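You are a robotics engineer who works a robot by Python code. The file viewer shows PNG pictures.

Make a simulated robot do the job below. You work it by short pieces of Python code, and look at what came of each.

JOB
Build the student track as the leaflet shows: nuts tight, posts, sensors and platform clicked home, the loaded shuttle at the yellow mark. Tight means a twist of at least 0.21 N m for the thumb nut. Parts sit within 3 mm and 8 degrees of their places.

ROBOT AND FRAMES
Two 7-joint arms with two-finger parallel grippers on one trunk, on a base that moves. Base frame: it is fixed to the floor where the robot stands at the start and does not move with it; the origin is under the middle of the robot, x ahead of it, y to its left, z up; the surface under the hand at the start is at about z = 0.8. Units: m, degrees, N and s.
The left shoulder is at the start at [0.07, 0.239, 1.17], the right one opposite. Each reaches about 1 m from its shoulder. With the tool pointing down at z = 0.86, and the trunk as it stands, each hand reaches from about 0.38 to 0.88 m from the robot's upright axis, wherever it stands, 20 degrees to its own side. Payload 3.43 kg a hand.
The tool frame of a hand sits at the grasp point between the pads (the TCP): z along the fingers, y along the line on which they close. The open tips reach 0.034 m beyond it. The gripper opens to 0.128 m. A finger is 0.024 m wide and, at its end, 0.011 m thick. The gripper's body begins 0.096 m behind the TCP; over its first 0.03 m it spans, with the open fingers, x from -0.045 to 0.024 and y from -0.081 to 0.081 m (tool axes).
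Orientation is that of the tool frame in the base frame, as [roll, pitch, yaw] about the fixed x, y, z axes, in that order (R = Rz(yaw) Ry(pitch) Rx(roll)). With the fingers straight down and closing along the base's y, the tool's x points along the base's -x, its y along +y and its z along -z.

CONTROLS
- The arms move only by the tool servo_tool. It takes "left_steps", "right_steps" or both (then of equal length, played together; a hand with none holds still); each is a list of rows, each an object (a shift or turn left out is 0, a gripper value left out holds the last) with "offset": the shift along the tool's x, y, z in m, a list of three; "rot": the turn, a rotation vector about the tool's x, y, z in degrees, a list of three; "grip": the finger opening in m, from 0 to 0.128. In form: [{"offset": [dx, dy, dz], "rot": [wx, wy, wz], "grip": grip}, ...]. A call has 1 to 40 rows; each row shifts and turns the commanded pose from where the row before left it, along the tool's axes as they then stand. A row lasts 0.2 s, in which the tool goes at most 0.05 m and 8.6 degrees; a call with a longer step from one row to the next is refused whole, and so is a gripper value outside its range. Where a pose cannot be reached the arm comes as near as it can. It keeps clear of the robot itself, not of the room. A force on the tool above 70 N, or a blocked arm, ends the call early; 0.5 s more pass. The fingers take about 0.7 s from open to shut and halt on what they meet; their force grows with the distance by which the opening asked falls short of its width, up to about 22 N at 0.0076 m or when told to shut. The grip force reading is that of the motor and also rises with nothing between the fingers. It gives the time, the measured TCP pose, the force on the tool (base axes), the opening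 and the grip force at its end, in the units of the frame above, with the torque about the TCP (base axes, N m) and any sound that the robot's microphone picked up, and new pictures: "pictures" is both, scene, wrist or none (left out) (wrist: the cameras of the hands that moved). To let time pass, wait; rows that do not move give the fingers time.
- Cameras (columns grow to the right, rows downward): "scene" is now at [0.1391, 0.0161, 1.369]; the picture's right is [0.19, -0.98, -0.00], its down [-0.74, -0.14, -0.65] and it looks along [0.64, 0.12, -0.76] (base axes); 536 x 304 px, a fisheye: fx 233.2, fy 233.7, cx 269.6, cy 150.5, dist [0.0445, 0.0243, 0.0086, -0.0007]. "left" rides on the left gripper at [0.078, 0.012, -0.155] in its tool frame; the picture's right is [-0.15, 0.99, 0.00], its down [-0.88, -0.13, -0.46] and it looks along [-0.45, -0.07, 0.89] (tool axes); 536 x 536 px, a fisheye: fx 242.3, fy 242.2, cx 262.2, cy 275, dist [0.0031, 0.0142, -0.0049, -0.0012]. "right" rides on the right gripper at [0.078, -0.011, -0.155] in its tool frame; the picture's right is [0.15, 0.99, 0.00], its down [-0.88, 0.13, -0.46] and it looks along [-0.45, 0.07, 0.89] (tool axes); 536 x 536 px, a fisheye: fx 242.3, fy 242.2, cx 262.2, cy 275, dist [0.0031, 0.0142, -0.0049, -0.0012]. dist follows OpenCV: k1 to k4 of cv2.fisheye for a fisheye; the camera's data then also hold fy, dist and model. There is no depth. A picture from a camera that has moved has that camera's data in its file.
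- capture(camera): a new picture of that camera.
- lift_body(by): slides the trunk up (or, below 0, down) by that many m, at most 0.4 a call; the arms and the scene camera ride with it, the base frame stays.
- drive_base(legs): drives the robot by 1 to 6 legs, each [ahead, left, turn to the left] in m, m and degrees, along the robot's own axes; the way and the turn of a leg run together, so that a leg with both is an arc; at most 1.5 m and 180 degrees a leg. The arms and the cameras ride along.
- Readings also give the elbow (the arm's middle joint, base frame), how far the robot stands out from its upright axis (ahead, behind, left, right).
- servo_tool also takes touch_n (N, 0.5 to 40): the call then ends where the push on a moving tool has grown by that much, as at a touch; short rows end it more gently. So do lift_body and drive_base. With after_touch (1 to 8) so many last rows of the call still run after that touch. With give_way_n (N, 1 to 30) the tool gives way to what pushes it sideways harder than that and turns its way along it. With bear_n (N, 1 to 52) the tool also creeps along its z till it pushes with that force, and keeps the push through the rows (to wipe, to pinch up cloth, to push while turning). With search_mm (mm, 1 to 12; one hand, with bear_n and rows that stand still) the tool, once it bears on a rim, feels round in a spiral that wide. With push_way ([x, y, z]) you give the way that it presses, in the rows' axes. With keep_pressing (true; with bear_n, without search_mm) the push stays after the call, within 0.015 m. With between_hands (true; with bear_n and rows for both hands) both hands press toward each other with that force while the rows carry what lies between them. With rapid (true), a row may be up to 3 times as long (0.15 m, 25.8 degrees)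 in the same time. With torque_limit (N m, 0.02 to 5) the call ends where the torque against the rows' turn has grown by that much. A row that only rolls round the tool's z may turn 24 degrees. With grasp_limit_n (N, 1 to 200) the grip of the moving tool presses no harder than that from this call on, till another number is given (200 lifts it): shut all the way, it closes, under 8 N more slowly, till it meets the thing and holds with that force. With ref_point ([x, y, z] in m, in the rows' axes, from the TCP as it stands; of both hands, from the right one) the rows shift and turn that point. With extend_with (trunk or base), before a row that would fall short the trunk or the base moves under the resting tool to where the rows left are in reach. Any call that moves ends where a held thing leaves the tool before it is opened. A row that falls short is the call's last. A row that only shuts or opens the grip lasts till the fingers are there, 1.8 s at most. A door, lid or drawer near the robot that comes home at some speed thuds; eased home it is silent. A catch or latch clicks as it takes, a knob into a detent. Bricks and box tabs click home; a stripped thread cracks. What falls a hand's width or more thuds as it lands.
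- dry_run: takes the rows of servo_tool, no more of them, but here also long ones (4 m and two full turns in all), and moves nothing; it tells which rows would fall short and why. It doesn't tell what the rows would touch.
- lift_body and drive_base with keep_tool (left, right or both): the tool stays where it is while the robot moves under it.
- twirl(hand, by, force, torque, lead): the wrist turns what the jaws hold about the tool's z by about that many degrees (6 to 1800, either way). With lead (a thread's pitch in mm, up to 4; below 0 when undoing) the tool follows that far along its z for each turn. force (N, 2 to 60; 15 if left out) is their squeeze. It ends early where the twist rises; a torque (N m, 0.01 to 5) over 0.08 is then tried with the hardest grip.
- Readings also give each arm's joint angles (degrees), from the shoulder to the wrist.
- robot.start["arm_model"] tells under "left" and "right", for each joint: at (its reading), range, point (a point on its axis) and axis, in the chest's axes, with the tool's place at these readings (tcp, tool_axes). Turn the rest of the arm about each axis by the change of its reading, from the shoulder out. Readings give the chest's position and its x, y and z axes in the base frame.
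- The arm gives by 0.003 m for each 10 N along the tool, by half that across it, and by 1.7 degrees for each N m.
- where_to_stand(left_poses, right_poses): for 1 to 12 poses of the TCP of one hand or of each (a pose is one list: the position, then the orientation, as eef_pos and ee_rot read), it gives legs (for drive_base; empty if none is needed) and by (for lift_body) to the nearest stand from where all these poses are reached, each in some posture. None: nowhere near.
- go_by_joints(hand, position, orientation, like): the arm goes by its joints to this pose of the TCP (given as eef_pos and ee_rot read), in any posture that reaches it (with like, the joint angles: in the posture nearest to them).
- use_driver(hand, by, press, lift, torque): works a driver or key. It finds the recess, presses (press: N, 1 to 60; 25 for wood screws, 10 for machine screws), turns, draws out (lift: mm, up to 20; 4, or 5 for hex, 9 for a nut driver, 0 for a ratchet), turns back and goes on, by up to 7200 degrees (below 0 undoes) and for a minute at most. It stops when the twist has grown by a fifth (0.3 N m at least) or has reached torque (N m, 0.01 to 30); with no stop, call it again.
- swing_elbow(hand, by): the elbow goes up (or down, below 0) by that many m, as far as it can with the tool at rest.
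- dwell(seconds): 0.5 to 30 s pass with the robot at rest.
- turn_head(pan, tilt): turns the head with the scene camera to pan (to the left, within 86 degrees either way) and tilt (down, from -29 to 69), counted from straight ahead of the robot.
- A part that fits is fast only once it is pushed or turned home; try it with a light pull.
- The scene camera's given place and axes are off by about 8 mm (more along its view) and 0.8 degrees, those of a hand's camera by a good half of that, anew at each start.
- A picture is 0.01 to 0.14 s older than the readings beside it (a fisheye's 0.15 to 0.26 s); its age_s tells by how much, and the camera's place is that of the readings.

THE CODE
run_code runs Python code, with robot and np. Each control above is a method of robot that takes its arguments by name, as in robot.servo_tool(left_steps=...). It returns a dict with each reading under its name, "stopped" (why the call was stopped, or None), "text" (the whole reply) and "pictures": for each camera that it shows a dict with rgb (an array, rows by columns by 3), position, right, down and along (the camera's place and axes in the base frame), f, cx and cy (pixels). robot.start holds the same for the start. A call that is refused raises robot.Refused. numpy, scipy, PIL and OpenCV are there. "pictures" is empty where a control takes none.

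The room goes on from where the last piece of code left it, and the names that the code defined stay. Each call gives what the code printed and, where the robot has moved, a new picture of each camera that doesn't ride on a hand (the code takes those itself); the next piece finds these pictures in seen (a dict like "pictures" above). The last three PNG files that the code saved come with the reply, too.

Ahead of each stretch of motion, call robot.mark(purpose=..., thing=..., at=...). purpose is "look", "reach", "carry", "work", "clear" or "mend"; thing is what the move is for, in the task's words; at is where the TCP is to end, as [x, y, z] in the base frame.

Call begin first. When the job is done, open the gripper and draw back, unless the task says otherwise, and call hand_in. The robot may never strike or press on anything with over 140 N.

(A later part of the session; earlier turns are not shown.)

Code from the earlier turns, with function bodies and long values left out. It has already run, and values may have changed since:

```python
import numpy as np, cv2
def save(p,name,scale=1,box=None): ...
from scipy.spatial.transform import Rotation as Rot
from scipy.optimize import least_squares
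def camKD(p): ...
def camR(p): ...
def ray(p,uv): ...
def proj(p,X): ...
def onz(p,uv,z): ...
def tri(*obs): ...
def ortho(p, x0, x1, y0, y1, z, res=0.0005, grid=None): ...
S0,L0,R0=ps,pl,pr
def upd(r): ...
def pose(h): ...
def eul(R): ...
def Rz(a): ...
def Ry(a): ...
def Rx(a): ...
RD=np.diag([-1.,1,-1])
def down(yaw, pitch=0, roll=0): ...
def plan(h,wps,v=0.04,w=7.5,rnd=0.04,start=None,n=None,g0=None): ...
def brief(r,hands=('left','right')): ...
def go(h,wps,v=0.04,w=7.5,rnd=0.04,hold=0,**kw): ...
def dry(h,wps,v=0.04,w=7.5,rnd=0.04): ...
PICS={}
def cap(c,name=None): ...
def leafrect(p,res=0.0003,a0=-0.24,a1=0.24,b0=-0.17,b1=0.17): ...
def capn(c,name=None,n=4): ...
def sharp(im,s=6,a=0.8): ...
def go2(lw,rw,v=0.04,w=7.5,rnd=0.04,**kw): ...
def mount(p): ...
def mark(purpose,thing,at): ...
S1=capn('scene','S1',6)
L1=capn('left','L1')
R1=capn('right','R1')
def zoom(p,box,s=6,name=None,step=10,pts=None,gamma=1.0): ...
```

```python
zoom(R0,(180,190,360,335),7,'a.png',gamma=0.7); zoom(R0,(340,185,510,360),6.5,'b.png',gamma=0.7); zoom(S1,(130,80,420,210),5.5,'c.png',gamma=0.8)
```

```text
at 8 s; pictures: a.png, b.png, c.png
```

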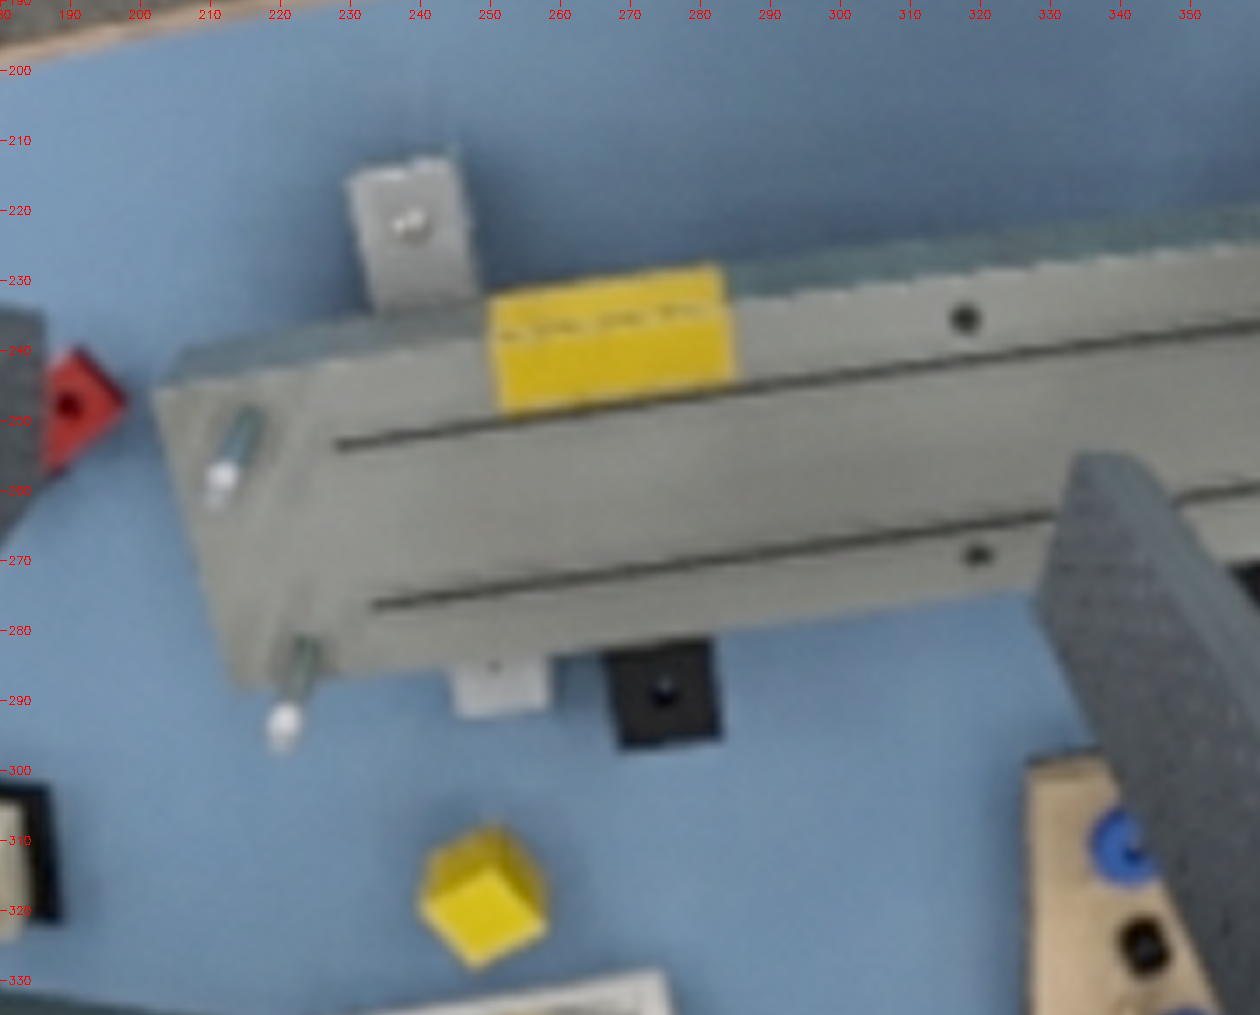

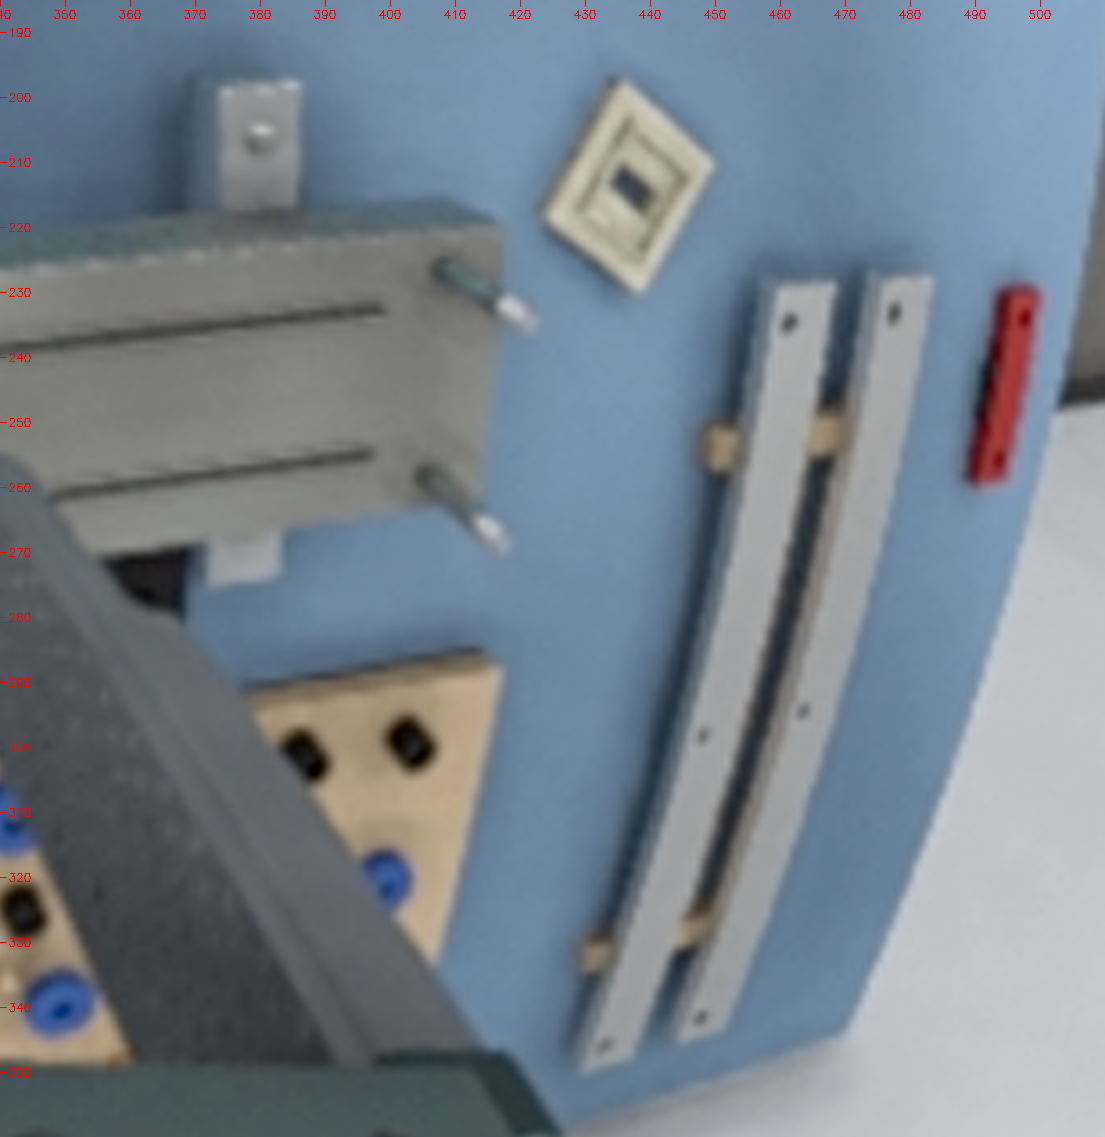

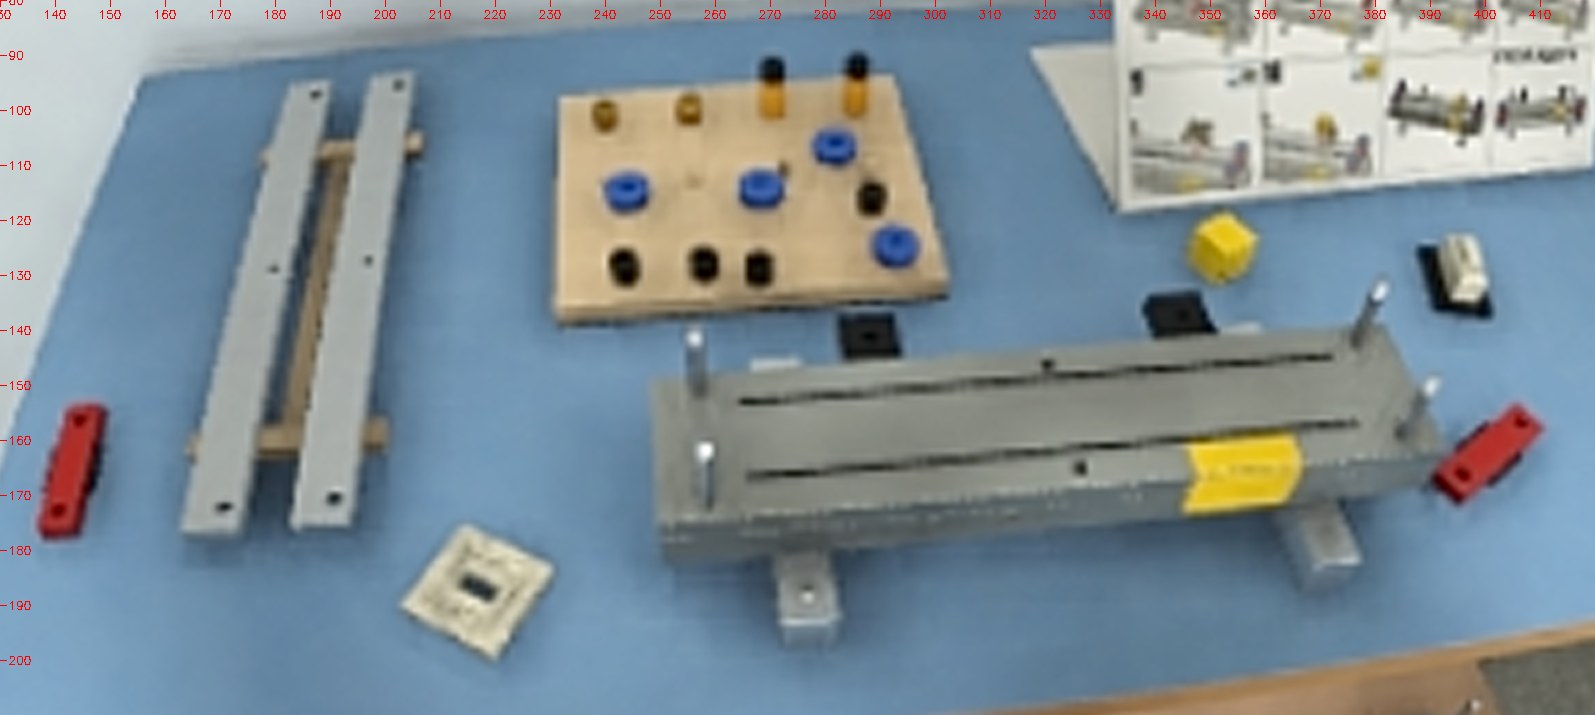

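```python
OBS={}
def add(pic,org,s,d,sig=0.35):
    for k,v in d.items(): OBS[(pic,k)]=(np.array(org)+np.array(v[:2],float)/s, v[2] if len(v)>2 else sig)
add('L0',(210,110),5,dict(rA_n=(373,181),rB_n=(514,125),rA_m=(540,569),rB_m=(669,517),rA_f=(657,891),sL_n=(746,73),sL_f=(804,215),bNL=(251,570,.6),bFL=(425,936,.6),nut1=(237,787,.6),nut3=(70,848,.6),pl0=(87,81,.6),pl1=(227,93,.6),pl2=(210,227,.6),pl3=(72,213,.6),sp1=(181,664,.8),sp2=(82,702,.8)))
add('L0',(55,145),7,dict(pN=(427,487),pF=(534,664),gNL=(843,245),gFL=(923,386),gNR=(160,744),gFR=(230,849),soL=(802,621),soR=(426,853),scNL=(751,153,.6),scFL=(958,518,.6),scNR=(197,574,.6),yL=(326,596,.6),yR=(226,679,.6),tNL=(828,187,.8),tFL=(955,415,.8),tNR=(50,786,.8),tFR=(153,940,.8),sp3=(1098,764,.8),sp4=(994,988,.8),nut4=(1108,1079,.6)))
add('R1',(295,130),5.5,dict(sR_a=(317,203),sR_b=(114,307),scNR=(682,108,.6),scNL=(1199,238,.6),scFR=(642,537,.6),gNR=(680,262),gFR=(664,430),gFL=(1262,494),pN=(1056,291),pF=(1023,489),soR=(814,573),soL=(1131,586),yL=(939,292,.6),yR=(801,269,.6),tNR=(729,239,.6),tFR=(695,517,.6),bNL=(1215,719,.6),bNR=(912,728,.6),bFR=(772,1137,.6),bFL=(1078,1065,.6),nut2=(972,793,.6),nut3=(1037,903,.6),nut1=(1131,899,.6),nut4=(936,988,.6),rA_f=(1170,1077),rB_f=(1220,1061),rA_m=(1292,803),sp4=(946,894,1),sp1=(1176,777,1)))
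add('R0',(180,190),7,dict(scNR=(412,224,.6),sR_a=(69,404),gNR=(335,446),gFR=(371,605),pN=(965,319),pF=(977,555),soR=(665,693),yL=(735,379,.6),yR=(501,414,.6),tNR=(216,495,.8),tFR=(283,740,.8),nut2=(1133,851,.6),bNR=(1028,769,.6),sp4=(1146,958,1)))
add('R0',(340,185),6.5,dict(scNL=(261,136,.6),gNL=(386,308),gFL=(374,454),rA_n=(789,322),rB_n=(894,313),rA_m=(703,735),rB_m=(803,711),rA_f=(604,1045),rB_f=(700,1018),sL_n=(1023,316),sL_f=(998,459),tNL=(530,323,.8),tFL=(503,545,.8),bNL=(503,667,.6),nut4=(62,1008,.6),nut1=(388,886,.6),pl0=(622,76,.6),pl1=(717,165,.6),pl2=(639,294,.6),pl3=(543,214,.6),sp1=(420,755,1),sp2=(312,768,1)))
add('S1',(130,80),5.5,dict(rB_f=(316,94),rA_f=(399,85),rB_m=(273,269),rA_m=(368,261),rB_n=(224,507),rA_n=(334,498),sL_f=(80,419),sL_n=(58,510),gFL=(738,402),gNL=(746,476),gFR=(1333,356),gNR=(1360,423),pF=(1048,365),pN=(1080,468),scNL=(808,594,.6),sR_a=(1462,472),sR_b=(1520,422),soL=(870,336),soR=(1183,314),bFL=(559,96,.6),bFR=(893,75,.6),bNR=(949,285,.6),bNL=(556,311,.6),nut1=(627,185,.6),nut3=(761,183,.6),nut4=(835,141,.6),nut2=(896,241,.6)))
add('L1',(120,200),6,dict(nut1=(920,466),nut2=(224,325),bNL=(1066,63,.6),bNR=(119,247,.6),sp1=(896,206),sp2=(683,231),sp3=(536,227),sp4=(302,489)))
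add('L1',(130,45),6,dict(tNL=(405,144),tFL=(477,534),scNL=(276,193,.6),scFL=(382,764,.6),soL=(123,839),gNL=(371,301),gFL=(413,530),pl0=(1000,57,.6),pl1=(1232,174,.6),pl2=(1133,367,.6),pl3=(893,256,.6)))
add('L1',(345,90),7,dict(rA_n=(184,153),rB_n=(455,169),rA_m=(231,1035),rB_m=(470,1005),sL_n=(798,271),sL_f=(812,550)))
add('L1',(0.,0.),1,dict(pN=(77.2,134.5,.6),pF=(87.6,180.8,.6),soR=(57,220,.7)))
CAL={'left':np.zeros(6),'right':np.zeros(6),'scene':np.zeros(6)}; DP={}; LM={}
def camname(k): return {'L':'left','R':'right','S':'scene','l':'right'}[k[0]]
def corr(p,c,dp=None):
    q=dict(p); R=camR(p); q['position']=np.array(p['position'])+R@c[:3]; R=R@Rot.from_rotvec(c[3:]).as_matrix()
    if dp is not None: q['position']=q['position']+dp[:3]; R=Rot.from_rotvec(dp[3:]).as_matrix()@R
    q['right'],q['down'],q['along']=R.T; return q
def C(k): return corr(PICS[k],CAL[camname(k)],DP.get(k))
EXTRA=[]
def BA(sp=0.0005,sr=0.0008,verbose=True):
    pics=sorted({k for k,_ in OBS}); names=sorted({n for _,n in OBS})
    names=[n for n in names if sum((k,n) in OBS for k in pics)>=2]
    for n in names:
        if n not in LM: LM[n]=tri(*[(C(k),OBS[k,n][0]) for k in pics if (k,n) in OBS])[0]
    cams=['left','right','scene']; ni={n:i for i,n in enumerate(names)}
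    per={k:[n for n in names if (k,n) in OBS] for k in pics}
    UV={k:np.array([OBS[k,n][0] for n in per[k]]) for k in pics}; SG={k:np.array([OBS[k,n][1] for n in per[k]]) for k in pics}; IX={k:[ni[n] for n in per[k]] for k in pics}
    x0=np.r_[np.concatenate([CAL[c] for c in cams]),np.concatenate([DP.get(k,np.zeros(6)) for k in pics]),np.concatenate([LM[n] for n in names])]
    def un(x): return dict(zip(cams,x[:18].reshape(3,6))),dict(zip(pics,x[18:18+6*len(pics)].reshape(-1,6))),x[18+6*len(pics):].reshape(-1,3)
    def f(x):
        cal,dp,X=un(x); r=[]
        for k in pics:
            e=((proj(corr(PICS[k],cal[camname(k)],dp[k]),X[IX[k]])-UV[k])/SG[k][:,None]).ravel()
            r.append(np.sign(e)*np.sqrt(8*(np.sqrt(1+e*e/4)-1)))
            r.append(dp[k]/np.r_[[sp]*3,[sr]*3])
        for c in cams: r.append(cal[c]/(np.r_[[.006]*3,[.012]*3] if c=='scene' else np.r_[[.004]*3,[.007]*3]))
        for e in EXTRA: r.append(np.ravel(e(cal,{n:X[i] for n,i in ni.items()})))
        return np.concatenate(r)
    s=least_squares(f,x0,x_scale=0.001,method='lm' ,max_nfev=20000)
    cal,dp,X=un(s.x); CAL.update(cal); DP.update(dp); LM.update({n:X[i] for n,i in ni.items()})
    cov=np.linalg.inv(s.jac.T@s.jac); sd=np.sqrt(np.diag(cov))
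    print('cost',2*s.cost,'dof',len(s.fun)-len(s.x))
    for i,c in enumerate(cams): print(c,'mm',np.round(cal[c][:3]*1e3,2),'deg',np.round(np.degrees(cal[c][3:]),2),'sd',np.round(sd[6*i:6*i+3]*1e3,1),np.round(np.degrees(sd[6*i+3:6*i+6]),2))
    for k in pics:
        e=proj(C(k),X[IX[k]])-UV[k]
        if verbose: print(k,'rms %.2f'%np.sqrt((e**2).mean()),np.round(dp[k][:3]*1e3,2),np.round(np.degrees(dp[k][3:]),2),[(n,np.round(a,1).tolist()) for n,a in zip(per[k],e) if np.hypot(*a)>1.0])
BA()
for n in sorted(LM): print(n,LM[n])
```

```text
cost 65.37890577795076 dof 183
left mm [-1.63  5.01  6.71] deg [-0.37  0.04  0.42] sd [2.3 2.5 2.5] [0.19 0.16 0.17]
right mm [ 3.05 -0.2  -2.71] deg [-0.15 -0.37  0.28] sd [2.6 2.7 2.7] [0.21 0.15 0.16]
scene mm [ 0.33  3.02 -6.11] deg [-0.99 -0.03 -0.19] sd [3.1 3.3 2.8] [0.25 0.19 0.19]
L0 rms 0.30 [ 0.15 -0.16 -0.02] [-0.01 -0.01 -0.  ] [('tFR', [-0.1, 1.4]), ('tNR', [-0.5, 1.0])]
L1 rms 0.18 [-0.07  0.1  -0.04] [ 0.01  0.01 -0.  ] []
R0 rms 0.29 [-0.28 -0.06  0.01] [-0.01  0.01  0.03] [('bNR', [0.4, 1.6])]
R1 rms 0.17 [0.24 0.12 0.03] [ 0.01 -0.02 -0.03] []
S1 rms 0.18 [-0.04 -0.01  0.02] [-0.  0.  0.] []
bFL [0.8235 0.2977 0.8156]
bFR [0.8915 0.0667 0.8158]
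bNL [0.6231 0.2379 0.814 ]
bNR [0.6922 0.006  0.8119]
gFL [0.5355 0.1059 0.8639]
gFR [ 0.6299 -0.2103  0.8637]
gNL [0.4904 0.0926 0.8643]
gNR [ 0.5848 -0.2236  0.8632]
nut1 [0.7209 0.2175 0.8302]
nut2 [0.7043 0.0428 0.8294]
nut3 [0.7394 0.1343 0.8302]
nut4 [0.791  0.0943 0.8295]
pF [ 0.5923 -0.0495  0.8617]
pN [ 0.5273 -0.0686  0.8621]
pl0 [0.3998 0.2053 0.8045]
pl1 [0.4172 0.2611 0.8057]
pl2 [0.4721 0.2448 0.8044]
pl3 [0.4553 0.1887 0.8032]
rA_f [0.8163 0.4196 0.8179]
rA_m [0.6396 0.3668 0.8191]
rA_n [0.4633 0.3142 0.8194]
rB_f [0.7982 0.4798 0.8186]
rB_m [0.6218 0.4282 0.8184]
rB_n [0.4451 0.3752 0.8193]
sL_f [0.4896 0.506  0.8087]
sL_n [0.4251 0.4841 0.8089]
sR_a [ 0.6052 -0.3102  0.8086]
sR_b [ 0.6527 -0.359   0.8083]
scFL [0.5844 0.0924 0.8206]
scNL [0.4544 0.0556 0.8255]
scNR [ 0.5344 -0.2123  0.8243]
soL [0.599  0.0466 0.8564]
soR [ 0.6506 -0.1258  0.8559]
sp1 [0.6573 0.2025 0.8283]
sp2 [0.6684 0.1554 0.83  ]
sp3 [0.6693 0.1225 0.8353]
sp4 [0.748  0.0619 0.8296]
tFL [0.5399 0.1285 0.9118]
tFR [ 0.6465 -0.2252  0.9091]
tNL [0.475  0.1089 0.9118]
tNR [ 0.5806 -0.2447  0.9095]
yL [ 0.5522 -0.1237  0.8623]
yR [ 0.5697 -0.1815  0.8629]
at 8 s; pictures: none, as the robot has not moved
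```

```python
MN={}
for h,ks in(('left',['L0','L1']),('right',['R0','leaf1','R1'])):
    ms=[mount(PICS[k]) for k in ks]
    MN[h]=(np.array([0.078,0.0115,-0.1553]) if h=='left' else np.array([0.078,-0.0113,-0.1553]), Rot.from_matrix([m[1] for m in ms]).mean().as_matrix())
def toolcam(h,p,cal=None):
    q=dict(p); q['position']=MN[h][0]; q['right'],q['down'],q['along']=MN[h][1].T
    return corr(q,CAL[h] if cal is None else cal)
def tips(w): return np.array([[x,s*(w/2+t),0.034] for s in(-1,1) for x in(.012,-.012) for t in(0,0.011)])
ims=[]
for h,k,w in(('left','L0',.1276),('left','L1',.07),('right','R0',.1281),('right','R1',.0701)):
    uv=proj(toolcam(h,PICS[k]),tips(w)); print(k,np.round(uv,1).tolist())
    row=[]
    for j in(0,4):
        c=np.round(uv[j:j+4].mean(0)); row.append(zoom(PICS[k],(c[0]-25,c[1]-25,c[0]+25,c[1]+30),10,pts=uv,gamma=0.6))
    ims.append(np.hstack(row))
save(np.vstack(ims[:2]),'a.png'); save(np.vstack(ims[2:]),'b.png')
```

```text
L0 [[186.9, 246.3], [175.3, 248.5], [194.3, 271.4], [183.0, 273.2], [339.3, 223.9], [351.8, 222.6], [340.2, 250.9], [352.1, 249.3]]
L1 [[219.5, 240.6], [206.7, 242.8], [225.7, 266.7], [213.4, 268.6], [305.0, 228.0], [318.3, 226.4], [307.4, 255.2], [320.1, 253.5]]
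R0 [[187.2, 233.6], [175.2, 232.3], [186.8, 259.1], [175.3, 257.7], [334.1, 253.0], [345.4, 254.8], [327.4, 277.0], [338.4, 278.4]]
R1 [[220.3, 237.2], [207.5, 235.8], [218.4, 263.0], [206.2, 261.5], [302.4, 248.1], [314.7, 250.0], [296.9, 273.0], [308.7, 274.5]]
at 8 s; pictures: a.png, b.png
```

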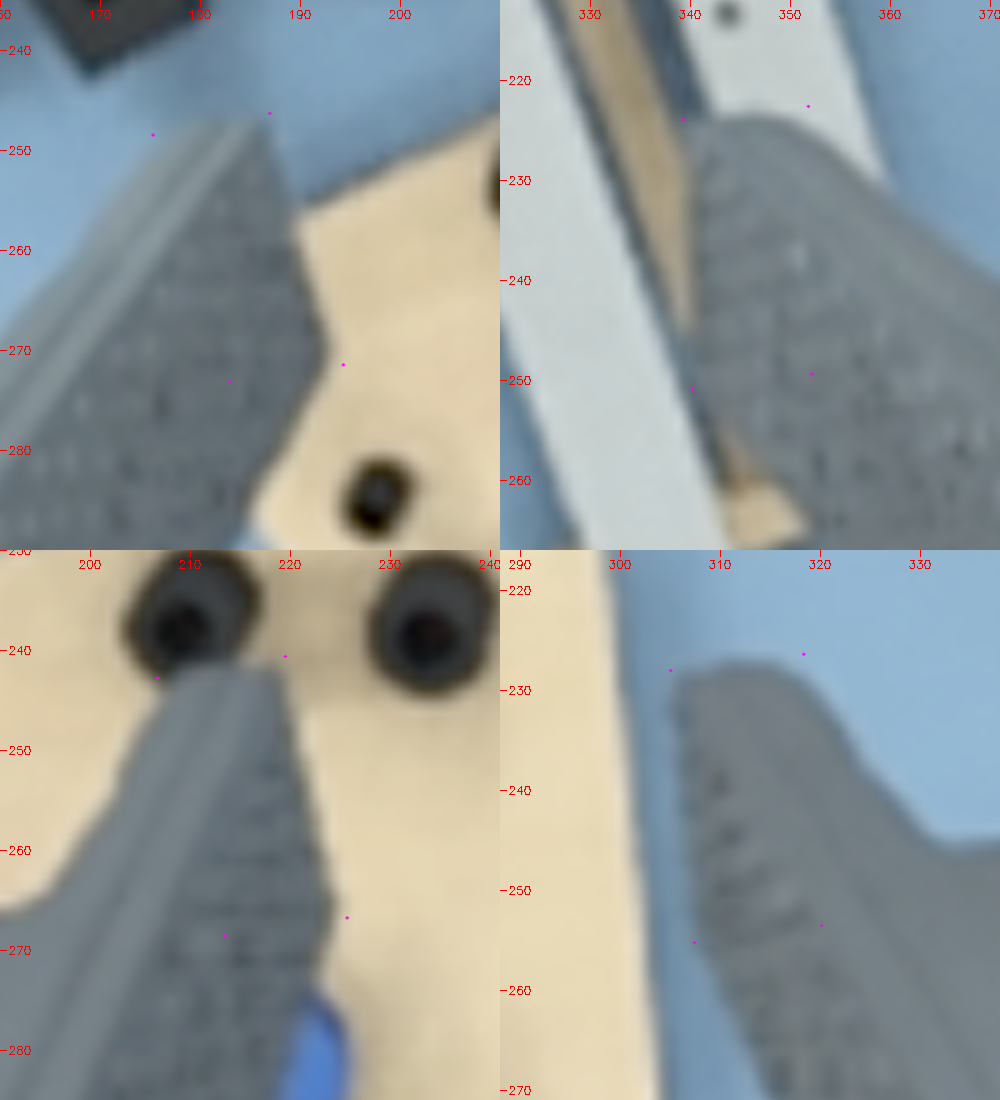

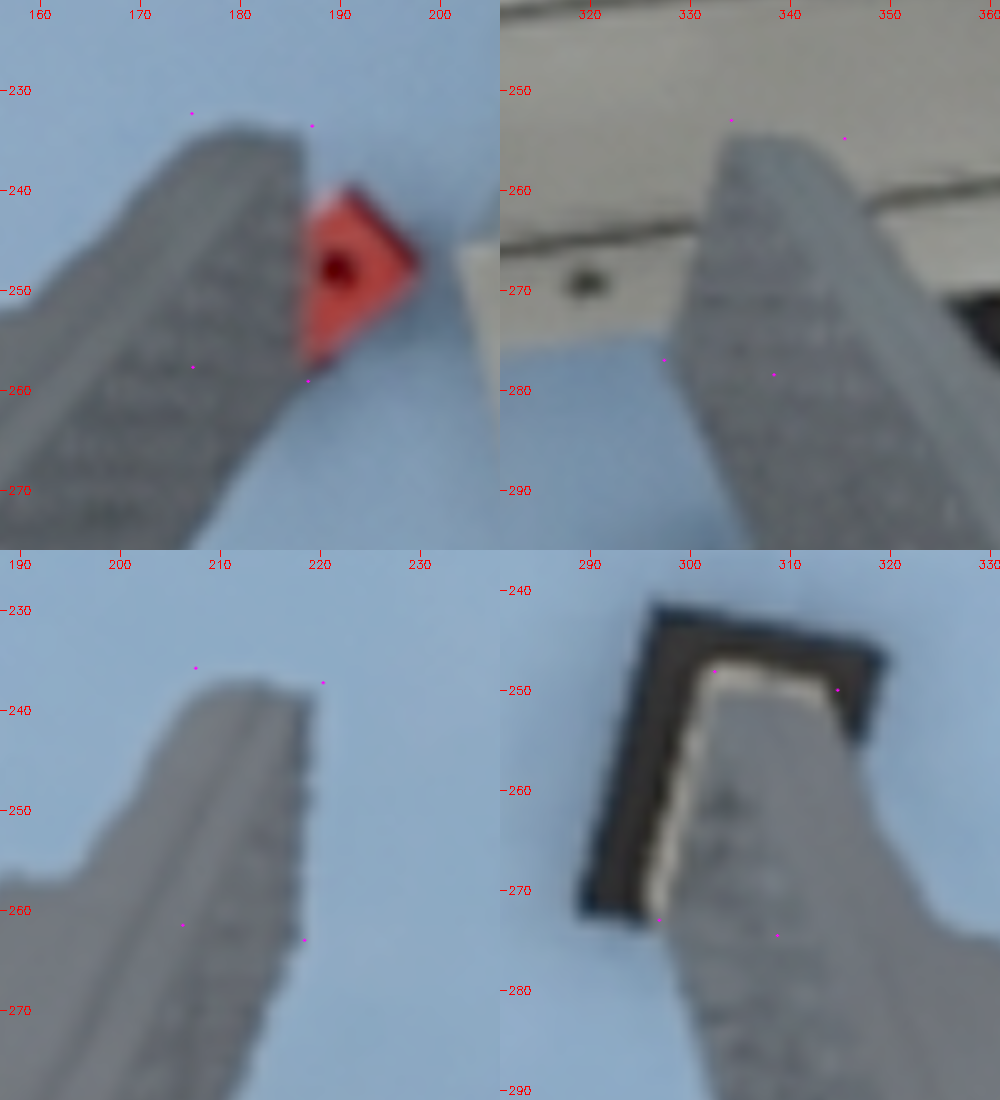

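```python
FING={'left':[(.1276,[(186.5,247.2),(193.0,270.5),(339.7,224.5),(340.4,250)]),(.07,[(218.9,241.8),(224.6,265.5),(305.6,228.8),(307.8,254)])],
      'right':[(.1281,[(186.5,234.6),(186.2,258),(333.6,254.4),(327.9,276.2)]),(.0701,[(219.4,238.2),(217.8,262),(302,249.7),(297.3,272)])]}
def fing_res(cal,X):
    r=[]
    for h,k in(('left','L0'),('right','R0')):
        q=toolcam(h,PICS[k],cal[h])
        for w,uv in FING[h]:
            P=np.array([[x,s*(w/2+0.0002),0.0337] for s in(-1,1) for x in(.0112,-.0112)])
            r.append((proj(q,P)-np.array(uv)).ravel()/0.6)
    return np.concatenate(r)
EXTRA[:]=[fing_res]
BA(); print(np.round(fing_res(CAL,None)*.6,1))
for n in sorted(LM): print(n,LM[n])
def trackframe():
    g=np.array([LM[n] for n in('gFL','gFR','gNL','gNR')]); c=g.mean(0); ey=(g[0]+g[2]-g[1]-g[3]); yaw=np.degrees(np.arctan2(-ey[0],ey[1])); return c,yaw
TC,TY=trackframe(); print(TC,TY)
for n in sorted(LM):
    if n[0] in 'gtyp' or n[:2]=='so': print(n,np.round(Rz(-TY)@(LM[n]-TC)*1e3,1))
```

```text
cost 71.23533960769763 dof 215
left mm [-1.28  5.22  7.43] deg [-0.36  0.    0.42] sd [0.5 0.6 0.6] [0.17 0.12 0.09]
right mm [ 3.53 -0.26 -2.57] deg [-0.17 -0.42  0.26] sd [0.5 0.7 0.7] [0.17 0.11 0.08]
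scene mm [-0.11  3.09 -5.58] deg [-0.99 -0.   -0.21] sd [2.2 2.5 1.3] [0.22 0.18 0.12]
L0 rms 0.30 [ 0.13 -0.09  0.01] [-0.   -0.01 -0.  ] [('tFR', [-0.2, 1.4]), ('tNR', [-0.5, 1.0])]
L1 rms 0.18 [-0.13  0.02 -0.02] [ 0.    0.01 -0.  ] []
R0 rms 0.29 [-0.24 -0.04 -0.05] [-0.01  0.01  0.02] [('bNR', [0.4, 1.5])]
R1 rms 0.17 [0.29 0.12 0.05] [ 0.01 -0.02 -0.03] []
S1 rms 0.18 [-0.04 -0.01  0.02] [-0.  0.  0.] []
[-0.1 -0.1  0.3  0.2 -0.   0.1  0.1 -0.1  0.1 -0.4  0.2  0.4 -0.3 -0.1 -0.3  0.2 -0.  -0.1 -0.1  0.3  0.3 -0.4 -0.3  0.2  0.1 -0.   0.   0.2  0.2 -0.6 -0.3
  0.3]
bFL [0.8238 0.2977 0.8151]
bFR [0.8917 0.0668 0.8155]
bNL [0.6234 0.238  0.8134]
bNR [0.6924 0.0061 0.8115]
gFL [0.5358 0.1061 0.8635]
gFR [ 0.6301 -0.2101  0.8635]
gNL [0.4906 0.0927 0.8638]
gNR [ 0.585  -0.2234  0.863 ]
nut1 [0.7212 0.2175 0.8298]
nut2 [0.7046 0.043  0.829 ]
nut3 [0.7397 0.1343 0.8297]
nut4 [0.7912 0.0943 0.8291]
pF [ 0.5926 -0.0493  0.8613]
pN [ 0.5276 -0.0685  0.8617]
pl0 [0.4001 0.2054 0.804 ]
pl1 [0.4175 0.2612 0.8051]
pl2 [0.4724 0.245  0.8039]
pl3 [0.4556 0.1888 0.8027]
rA_f [0.8166 0.4196 0.8174]
rA_m [0.6399 0.3669 0.8185]
rA_n [0.4636 0.3143 0.8188]
rB_f [0.7985 0.4799 0.818 ]
rB_m [0.6222 0.4282 0.8177]
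rB_n [0.4454 0.3754 0.8187]
sL_f [0.49   0.5061 0.8079]
sL_n [0.4254 0.4843 0.8081]
sR_a [ 0.6054 -0.3101  0.8086]
sR_b [ 0.6529 -0.3588  0.8083]
scFL [0.5846 0.0926 0.8202]
scNL [0.4546 0.0557 0.8251]
scNR [ 0.5346 -0.2122  0.8241]
soL [0.5993 0.0467 0.856 ]
soR [ 0.6508 -0.1257  0.8556]
sp1 [0.6576 0.2026 0.8278]
sp2 [0.6686 0.1555 0.8296]
sp3 [0.6695 0.1226 0.8351]
sp4 [0.7483 0.0621 0.8292]
tFL [0.5402 0.1287 0.9114]
tFR [ 0.6466 -0.225   0.9089]
tNL [0.4753 0.1091 0.9113]
tNR [ 0.5808 -0.2445  0.9093]
yL [ 0.5525 -0.1235  0.8619]
yR [ 0.57   -0.1814  0.8627]
[ 0.5604 -0.0587  0.8635] 16.61769278989643
gFL [ 23.5 164.9   0. ]
gFR [  23.5 -165.1    0.1]
gNL [-23.5 165.    0.4]
gNR [ -23.5 -164.9   -0.4]
pF [33.5 -0.2 -2.1]
pN [-34.3   0.   -1.7]
pl0 [-78.1 299.  -59.5]
pl1 [-45.4 347.4 -58.4]
pl2 [  2.5 316.1 -59.6]
pl3 [-29.6 267.1 -60.8]
soL [67.4 89.9 -7.5]
soR [ 67.5 -90.1  -7.9]
tFL [ 34.2 185.3  47.9]
tFR [  35.1 -184.    45.4]
tNL [-33.6 185.2  47.9]
tNR [ -33.6 -183.9   45.8]
yL [-26.1 -59.9  -1.5]
yR [ -25.9 -120.3   -0.8]
at 8 s; pictures: none, as the robot has not moved
```

```python
def tp_of(h,p):
    R=camR(p)@MN[h][1].T; return np.array(p['position'])-R@MN[h][0],R
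def tp(h): return tp_of(h,robot.capture(camera=h)['pictures'][h])
def tfp(x,y,z=0): return TC+Rz(TY)@np.array([x,y,z])
LOG=[]
def show(h):
    t,R=tp(h); LOG.append((h,t,R,pose(h))); print('  true',h,t,np.round(Rot.from_matrix(R@RD.T).as_euler('xyz',degrees=True),2),'trk',np.round(Rz(-TY)@(t-TC)*1e3,1)); return t,R
def go(h,wps,v=0.04,w=7.5,rnd=0.04,hold=0,extra=None,**kw):
    rows=plan(h,wps,v,w,rnd,start=tp(h))+[{}]*hold+(extra or [])
    r=upd(robot.servo_tool(**{h+'_steps':rows},**kw)); brief(r,[h]); show(h); return r
def go2(lw,rw,v=0.04,w=7.5,rnd=0.04,**kw):
    sl_,sr_=tp('left'),tp('right')
    n=max(len(plan('left',lw,v,w,rnd,start=sl_)),len(plan('right',rw,v,w,rnd,start=sr_)))
    r=upd(robot.servo_tool(left_steps=plan('left',lw,v,w,rnd,n=n,start=sl_),right_steps=plan('right',rw,v,w,rnd,n=n,start=sr_),**kw)); brief(r); show('left');show('right'); return r
def dry(h,wps,v=0.04,w=7.5,rnd=0.04):
    rows=plan(h,wps,v,w,rnd,start=tp(h)); r=robot.dry_run(**{h+'_steps':rows}); print(len(rows),r['text']); return r
show('left');show('right')
s1=onz(C('L1'),OBS['L1','sp1'][0],0.829); print(s1)
mark('reach','spacer',(s1[0],s1[1],0.851))
go('left',[((s1[0],s1[1],0.882),down(TY),0.036)],v=0.03)
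L2=capn('left','L2'); save(L2,'l.png',2); zoom(L2,(170,180,360,320),7,'a.png',gamma=0.6,pts=proj(C('L2'),[s1]))
```

```text
true left [0.6296 0.1895 0.9899] [ 0.26  0.12 16.19] trk [137.3 218.  126.4]
  true right [ 0.7101 -0.4325  1.0275] [ 0.13 -0.44  5.33] trk [  36.5 -401.   164.1]
[0.6571 0.2024 0.829 ]
t 9.8 stopped: None {"left joints allow a turn about the tool's z of": [60.0, -280.0]}
  left [0.6574, 0.2022, 0.8828] [-179.8, 0.4, -163.4] F [-0.1, 0.4, 0.1] T [0.03, 0.02, 0.02] g 0.036 0.1 q [90.1, 35.6, -97.6, 91.8, -90.6, 82.1, -107.1]
  true left [0.6576 0.2029 0.8819] [-0.08 -0.28 16.57] trk [168.  222.9  18.4]
at 10 s; pictures: scene, l.png, a.png
```

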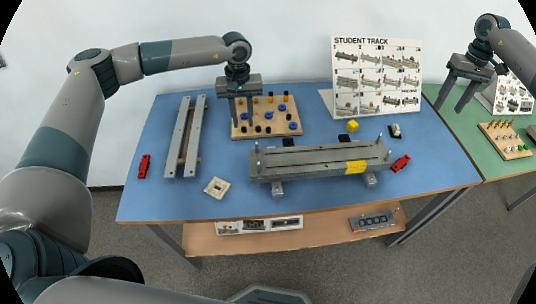

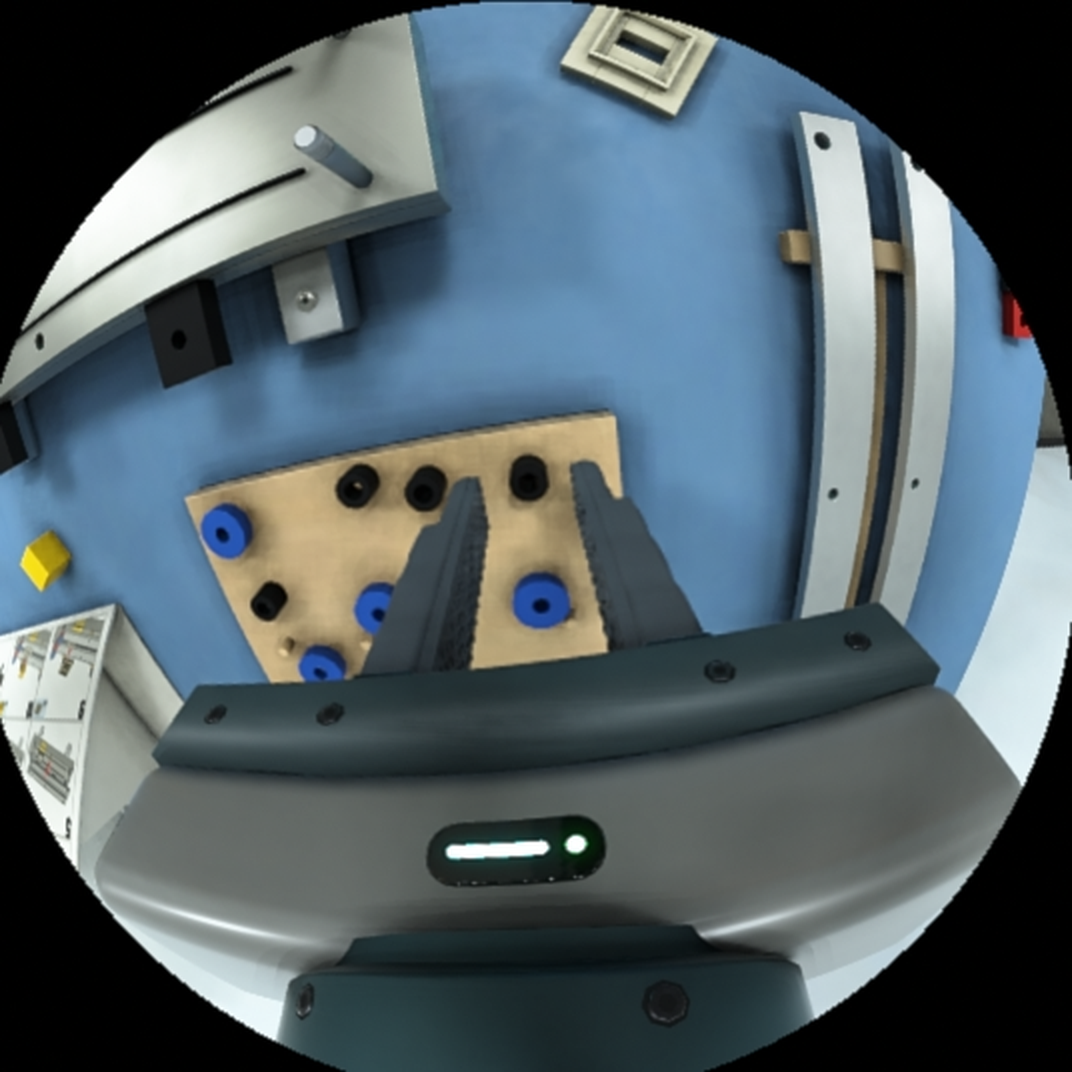

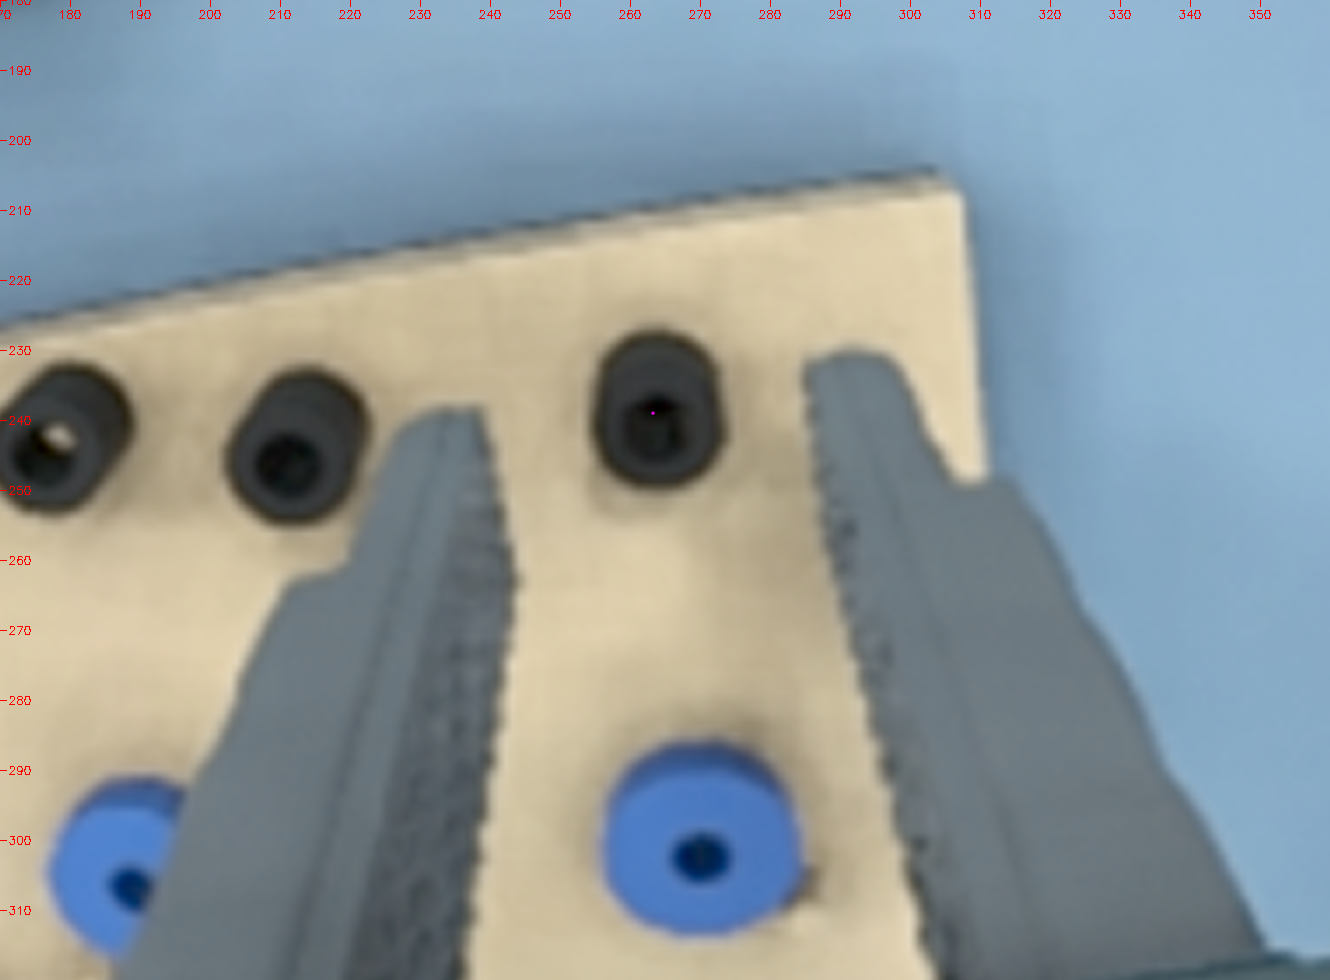

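```python
def circ(c,r,z=None,n=48):
    a=np.linspace(0,2*np.pi,n,endpoint=False); return np.stack([c[0]+r*np.cos(a),c[1]+r*np.sin(a),np.full(n,c[2] if z is None else z)],1)
def tiles(p,names,half=14,s=12,gamma=0.7,pts=None,cols=5,name='t.png'):
    ims=[];org={}
    for n in names:
        X=LM[n] if isinstance(n,str) else n
        c=proj(p,X); o=np.round(c)-half; org[n if isinstance(n,str) else len(ims)]=o
        im=zoom(p,(o[0],o[1],o[0]+2*half,o[1]+2*half),s,pts=c if pts is None else pts,gamma=gamma,step=5)
        cv2.putText(im,n if isinstance(n,str) else str(len(ims)),(40,2*half*s-8),0,0.6,(0,255,0),2); ims.append(im)
    while len(ims)%cols and len(ims)>cols: ims.append(np.zeros_like(ims[0]))
    save(np.vstack([np.hstack(ims[i:i+cols]) for i in range(0,len(ims),cols)]),name); return org
def discfit(p,X,r,pol=-1,ring=0.002,win=0.003,res=0.0001,ch=None):
    n=int((r+ring+win)/res); a=np.arange(-n,n+1)*res
    G=np.stack(np.broadcast_arrays(X[0]+a[:,None],X[1]+a[None,:],X[2]),-1); uv=proj(p,G).astype(np.float32)
    g=p['rgb'].astype(np.float32); g=g.mean(2) if ch is None else g@np.array(ch,np.float32)
    I=cv2.remap(g,uv[...,0],uv[...,1],cv2.INTER_CUBIC)
    m=int((r+ring)/res); b=np.arange(-m,m+1)*res; D=np.hypot(b[:,None],b[None,:])
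    px=np.linalg.norm(X-p['position'])/p['f']
    T=(pol*np.tanh((r-D)/(0.7*px))).astype(np.float32); M=(D<=r+ring).astype(np.float32)
    cc=cv2.matchTemplate(I,T,cv2.TM_CCOEFF_NORMED,mask=M); i,j=np.unravel_index(np.nanargmax(cc),cc.shape)
    Y=np.array([X[0]+a[i+m],X[1]+a[j+m],X[2]]); return proj(p,Y),Y,float(cc[i,j])
RAD=dict(pN=.003,pF=.003,soL=.003,soR=.003,rA_n=.0047,rB_n=.0047,rA_f=.0047,rB_f=.0047,rA_m=.0025,rB_m=.0025,sL_n=.0047,sL_f=.0047,sR_a=.0047,sR_b=.0047,nut1=.004,nut2=.004,nut3=.004,nut4=.004,sp1=.0044,sp2=.0044,sp3=.0044,sp4=.0044)
def auto(k,names,sig=0.3,thr=0.8,win=0.003):
    p=C(k)
    for n in names:
        uv,Y,c=discfit(p,LM[n],RAD[n],win=win); print(' ',k,n,np.round(uv,1),np.round((Y-LM[n])*1e3,1)[:2],'%.2f'%c,'' if c>thr else 'REJ')
        if c>thr: OBS[k,n]=(uv,sig)
auto('L2',['pF','soL','rA_n','rA_m','rB_m','nut1','nut2','nut3','nut4','sp1','sp2','sp4'])
auto('L1',['pF','pN','soL','rA_n','rB_n','rA_m','rB_m','nut1','nut2','sp1','sp2','sp3','sp4','sL_n','sL_f'])
o=tiles(C('L2'),['tFL','gFL','gNL','scFL','bNL','bNR','pl2','pl3','sp3','sp4'],half=12,s=12); print(o)
```

```text
L2 pF [ 19.4 170.3] [0.8 2.2] 0.91 
  L2 soL [ 88.9 169.2] [0.9 2. ] 0.80 
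  L2 rA_n [410.7  70. ] [1.7 0.9] 0.99 
  L2 rA_m [416.1 246.3] [1.4 0.8] 0.95 
  L2 rB_m [457.1 241.2] [1.  1.2] 0.96 
  L2 nut1 [270.2 302.5] [1.5 1.1] 0.98 
  L2 nut2 [110.6 266.9] [0.6 1.5] 0.98 
  L2 nut3 [189.1 307. ] [1.3 0.7] 0.94 
  L2 nut4 [159.6 336.4] [1.3 0.8] 0.95 
  L2 sp1 [263.7 241.1] [1.9 0.6] 0.93 
  L2 sp2 [211.1 246.5] [1.3 1. ] 0.98 
  L2 sp4 [130.9 304.2] [1.9 1.7] 0.90 
  L1 pF [ 87.4 180.7] [-0.1 -0.3] 0.95 
  L1 pN [ 77.  134.3] [ 0.  -0.3] 0.94 
  L1 soL [149.9 185.1] [ 0.3 -0.8] 0.90 
  L1 rA_n [371.2 111.8] [ 0.  -0.2] 0.99 
  L1 rB_n [409.9 114.2] [ 0.1 -0.1] 0.99 
  L1 rA_m [378.  237.9] [0.4 0.2] 0.99 
  L1 rB_m [412.1 233.7] [-0.1  0.1] 0.98 
  L1 nut1 [273.4 278.4] [1.3 0.1] 0.96 
  L1 nut2 [157.1 254.4] [ 0.4 -0.3] 0.98 
  L1 sp1 [269.2 235. ] [ 0.9 -0.1] 0.96 
  L1 sp2 [233.5 239.1] [ 1.  -0.4] 0.95 
  L1 sp3 [208.8 237.7] [-0.1 -0.7] 0.86 
  L1 sp4 [170.7 282.2] [1.2 0.5] 0.92 
  L1 sL_n [459.  128.9] [0.2 0.1] 0.99 
  L1 sL_f [461.  168.5] [ 0.  -0.1] 0.99 
{'tFL': array([138.,  54.]), 'gFL': array([138.,  71.]), 'gNL': array([132.,  20.]), 'scFL': array([140., 136.]), 'bNL': array([295., 193.]), 'bNR': array([ 79., 235.]), 'pl2': array([324.,  44.]), 'pl3': array([266.,  18.]), 'sp3': array([162., 232.]), 'sp4': array([117., 291.])}
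at 10 s; pictures: t.png
```

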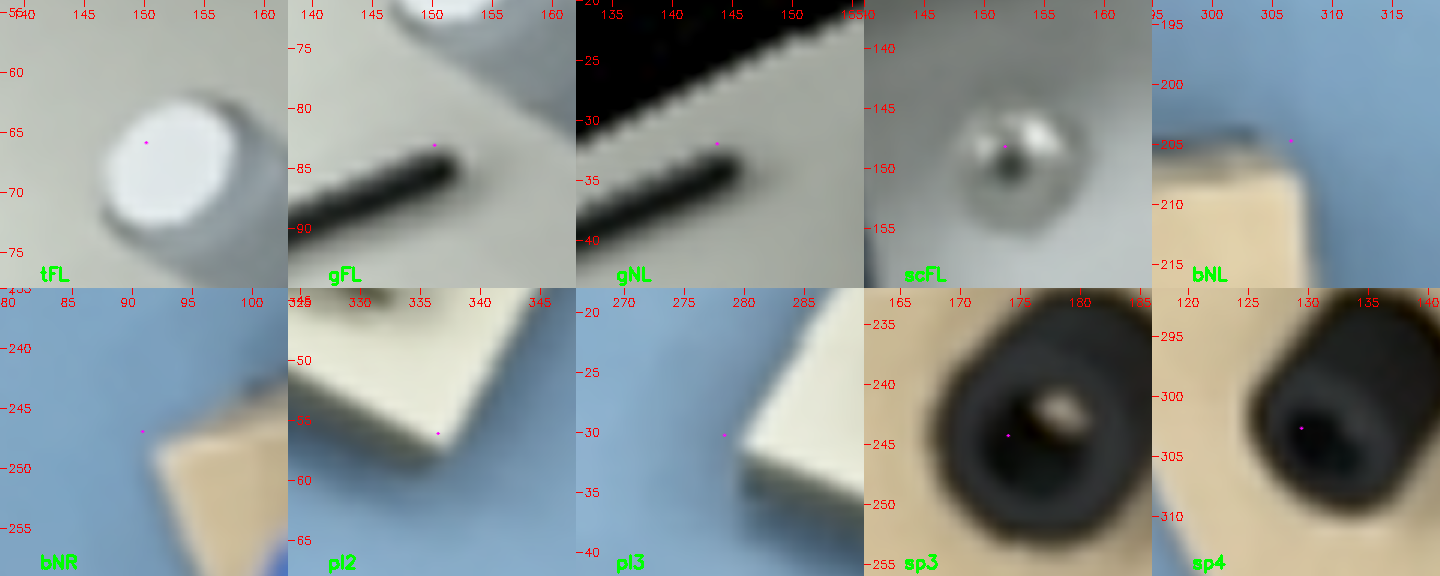

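```python
add('L2',(0,0),1,dict(tFL=(152.2,67.7),gFL=(152.2,85.0),gNL=(145.7,34),scFL=(152.7,149.9,.6),bNL=(307.4,207.2,.6),bNR=(91.5,248.9,.6),pl2=(337.5,57.6,.6),pl3=(279.4,31.3,.6),sp3=(175.9,244.9,.4)))
for k in list(OBS):
    if k[1][:2]=='sp' and k[0] in('L0','R0','R1'): del OBS[k]
BA(sp=0.0008)
TC,TY=trackframe(); print(TC,TY)
for n in sorted(LM): print(n,LM[n],np.round(Rz(-TY)@(LM[n]-TC)*1e3,1))
```

```text
cost 85.91827255595388 dof 239
left mm [-1.55  5.2   7.27] deg [-0.37  0.08  0.41] sd [0.5 0.6 0.6] [0.16 0.12 0.09]
right mm [ 3.37 -0.82 -2.46] deg [-0.33 -0.38  0.26] sd [0.5 0.7 0.7] [0.17 0.11 0.09]
scene mm [ 0.02  4.45 -5.44] deg [-0.85 -0.04 -0.2 ] sd [2.3 2.6 1.5] [0.21 0.18 0.12]
L0 rms 0.31 [0.4  0.04 0.02] [ 0.   -0.02 -0.01] [('tFR', [-0.2, 1.4]), ('tNR', [-0.6, 0.9])]
L1 rms 0.24 [ 0.21  0.43 -0.43] [ 0.02  0.   -0.01] [('bNL', [0.2, 1.5])]
L2 rms 0.15 [-0.71 -0.49  0.57] [-0.02  0.01  0.02] []
R0 rms 0.31 [-0.46 -0.05 -0.16] [-0.01  0.01  0.02] [('bNR', [0.4, 1.8])]
R1 rms 0.14 [ 0.68  0.1  -0.02] [ 0.01 -0.02 -0.03] []
S1 rms 0.18 [-0.12 -0.02  0.02] [-0.  0.  0.] []
[ 0.561  -0.0583  0.8629] 16.62649397427416
bFL [0.8243 0.2984 0.8156] [354.4 266.5 -47.3]
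bFR [0.8926 0.0674 0.816 ] [353.7  25.6 -46.9]
bNL [0.6245 0.2388 0.8132] [145.9 266.6 -49.6]
bNR [0.6935 0.0066 0.8119] [145.5  24.3 -50.9]
gFL [0.5363 0.1066 0.863 ] [ 23.5 165.1   0.1]
gFR [ 0.6308 -0.2099  0.863 ] [  23.6 -165.2    0.2]
gNL [0.4912 0.0931 0.863 ] [-23.5 165.1   0.1]
gNR [ 0.5856 -0.2232  0.8625] [ -23.6 -165.    -0.4]
nut1 [0.7222 0.2183 0.83  ] [233.6 218.9 -32.8]
nut2 [0.7051 0.0434 0.8289] [167.2  56.3 -33.9]
nut3 [0.7403 0.1346 0.8303] [227.  133.5 -32.6]
nut4 [0.7918 0.0948 0.8297] [265.   80.7 -33.2]
pF [ 0.5929 -0.0489  0.861 ] [33.3 -0.1 -1.8]
pN [ 0.528  -0.0681  0.8612] [-34.4   0.   -1.6]
pl0 [0.4004 0.2059 0.8037] [-78.3 299.1 -59.1]
pl1 [0.4178 0.2617 0.8049] [-45.6 347.6 -57.9]
pl2 [0.4727 0.2455 0.8041] [  2.3 316.3 -58.8]
pl3 [0.4559 0.1892 0.8031] [-29.9 267.3 -59.7]
rA_f [0.817  0.4203 0.8181] [382.2 385.4 -44.7]
rA_m [0.6403 0.3675 0.8188] [197.8 385.3 -44.1]
rA_n [0.4639 0.3148 0.8188] [ 13.7 385.3 -44. ]
rB_f [0.7991 0.4808 0.8187] [382.4 448.5 -44.1]
rB_m [0.6221 0.4284 0.8188] [197.9 448.9 -44. ]
rB_n [0.4457 0.3759 0.8186] [ 13.7 449.  -44.2]
sL_f [0.4901 0.5066 0.8082] [ 93.7 561.6 -54.7]
sL_n [0.4257 0.485  0.8081] [ 25.8 559.3 -54.8]
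sR_a [ 0.6062 -0.3099  0.8079] [ -28.7 -254.   -54.9]
sR_b [ 0.6538 -0.3586  0.8076] [   3.  -314.3  -55.2]
scFL [0.5853 0.0932 0.8208] [ 66.7 138.2 -42. ]
scNL [0.4551 0.0561 0.8245] [-68.8 140.  -38.3]
scNR [ 0.5353 -0.2119  0.8234] [ -68.6 -139.8  -39.5]
soL [0.5997 0.047  0.8555] [67.3 89.8 -7.3]
soR [ 0.6515 -0.1253  0.8552] [ 67.5 -90.1  -7.7]
sp1 [0.656  0.2022 0.8362] [165.6 222.5 -26.6]
sp2 [0.6705 0.1555 0.8273] [166.1 173.5 -35.6]
sp3 [0.6721 0.1215 0.8284] [157.9 140.5 -34.4]
sp4 [0.7485 0.0641 0.831 ] [214.7  63.6 -31.9]
tFL [0.5406 0.1292 0.9118] [ 34.1 185.5  48.9]
tFR [ 0.6472 -0.2248  0.9084] [  35.  -184.2   45.6]
tNL [0.4756 0.1095 0.9109] [-33.8 185.3  48.1]
tNR [ 0.5813 -0.2444  0.9087] [ -33.8 -184.1   45.9]
yL [ 0.553  -0.1232  0.8614] [-26.2 -59.9  -1.5]
yR [ 0.5706 -0.1811  0.8621] [ -26.  -120.4   -0.7]
at 10 s; pictures: none, as the robot has not moved
```

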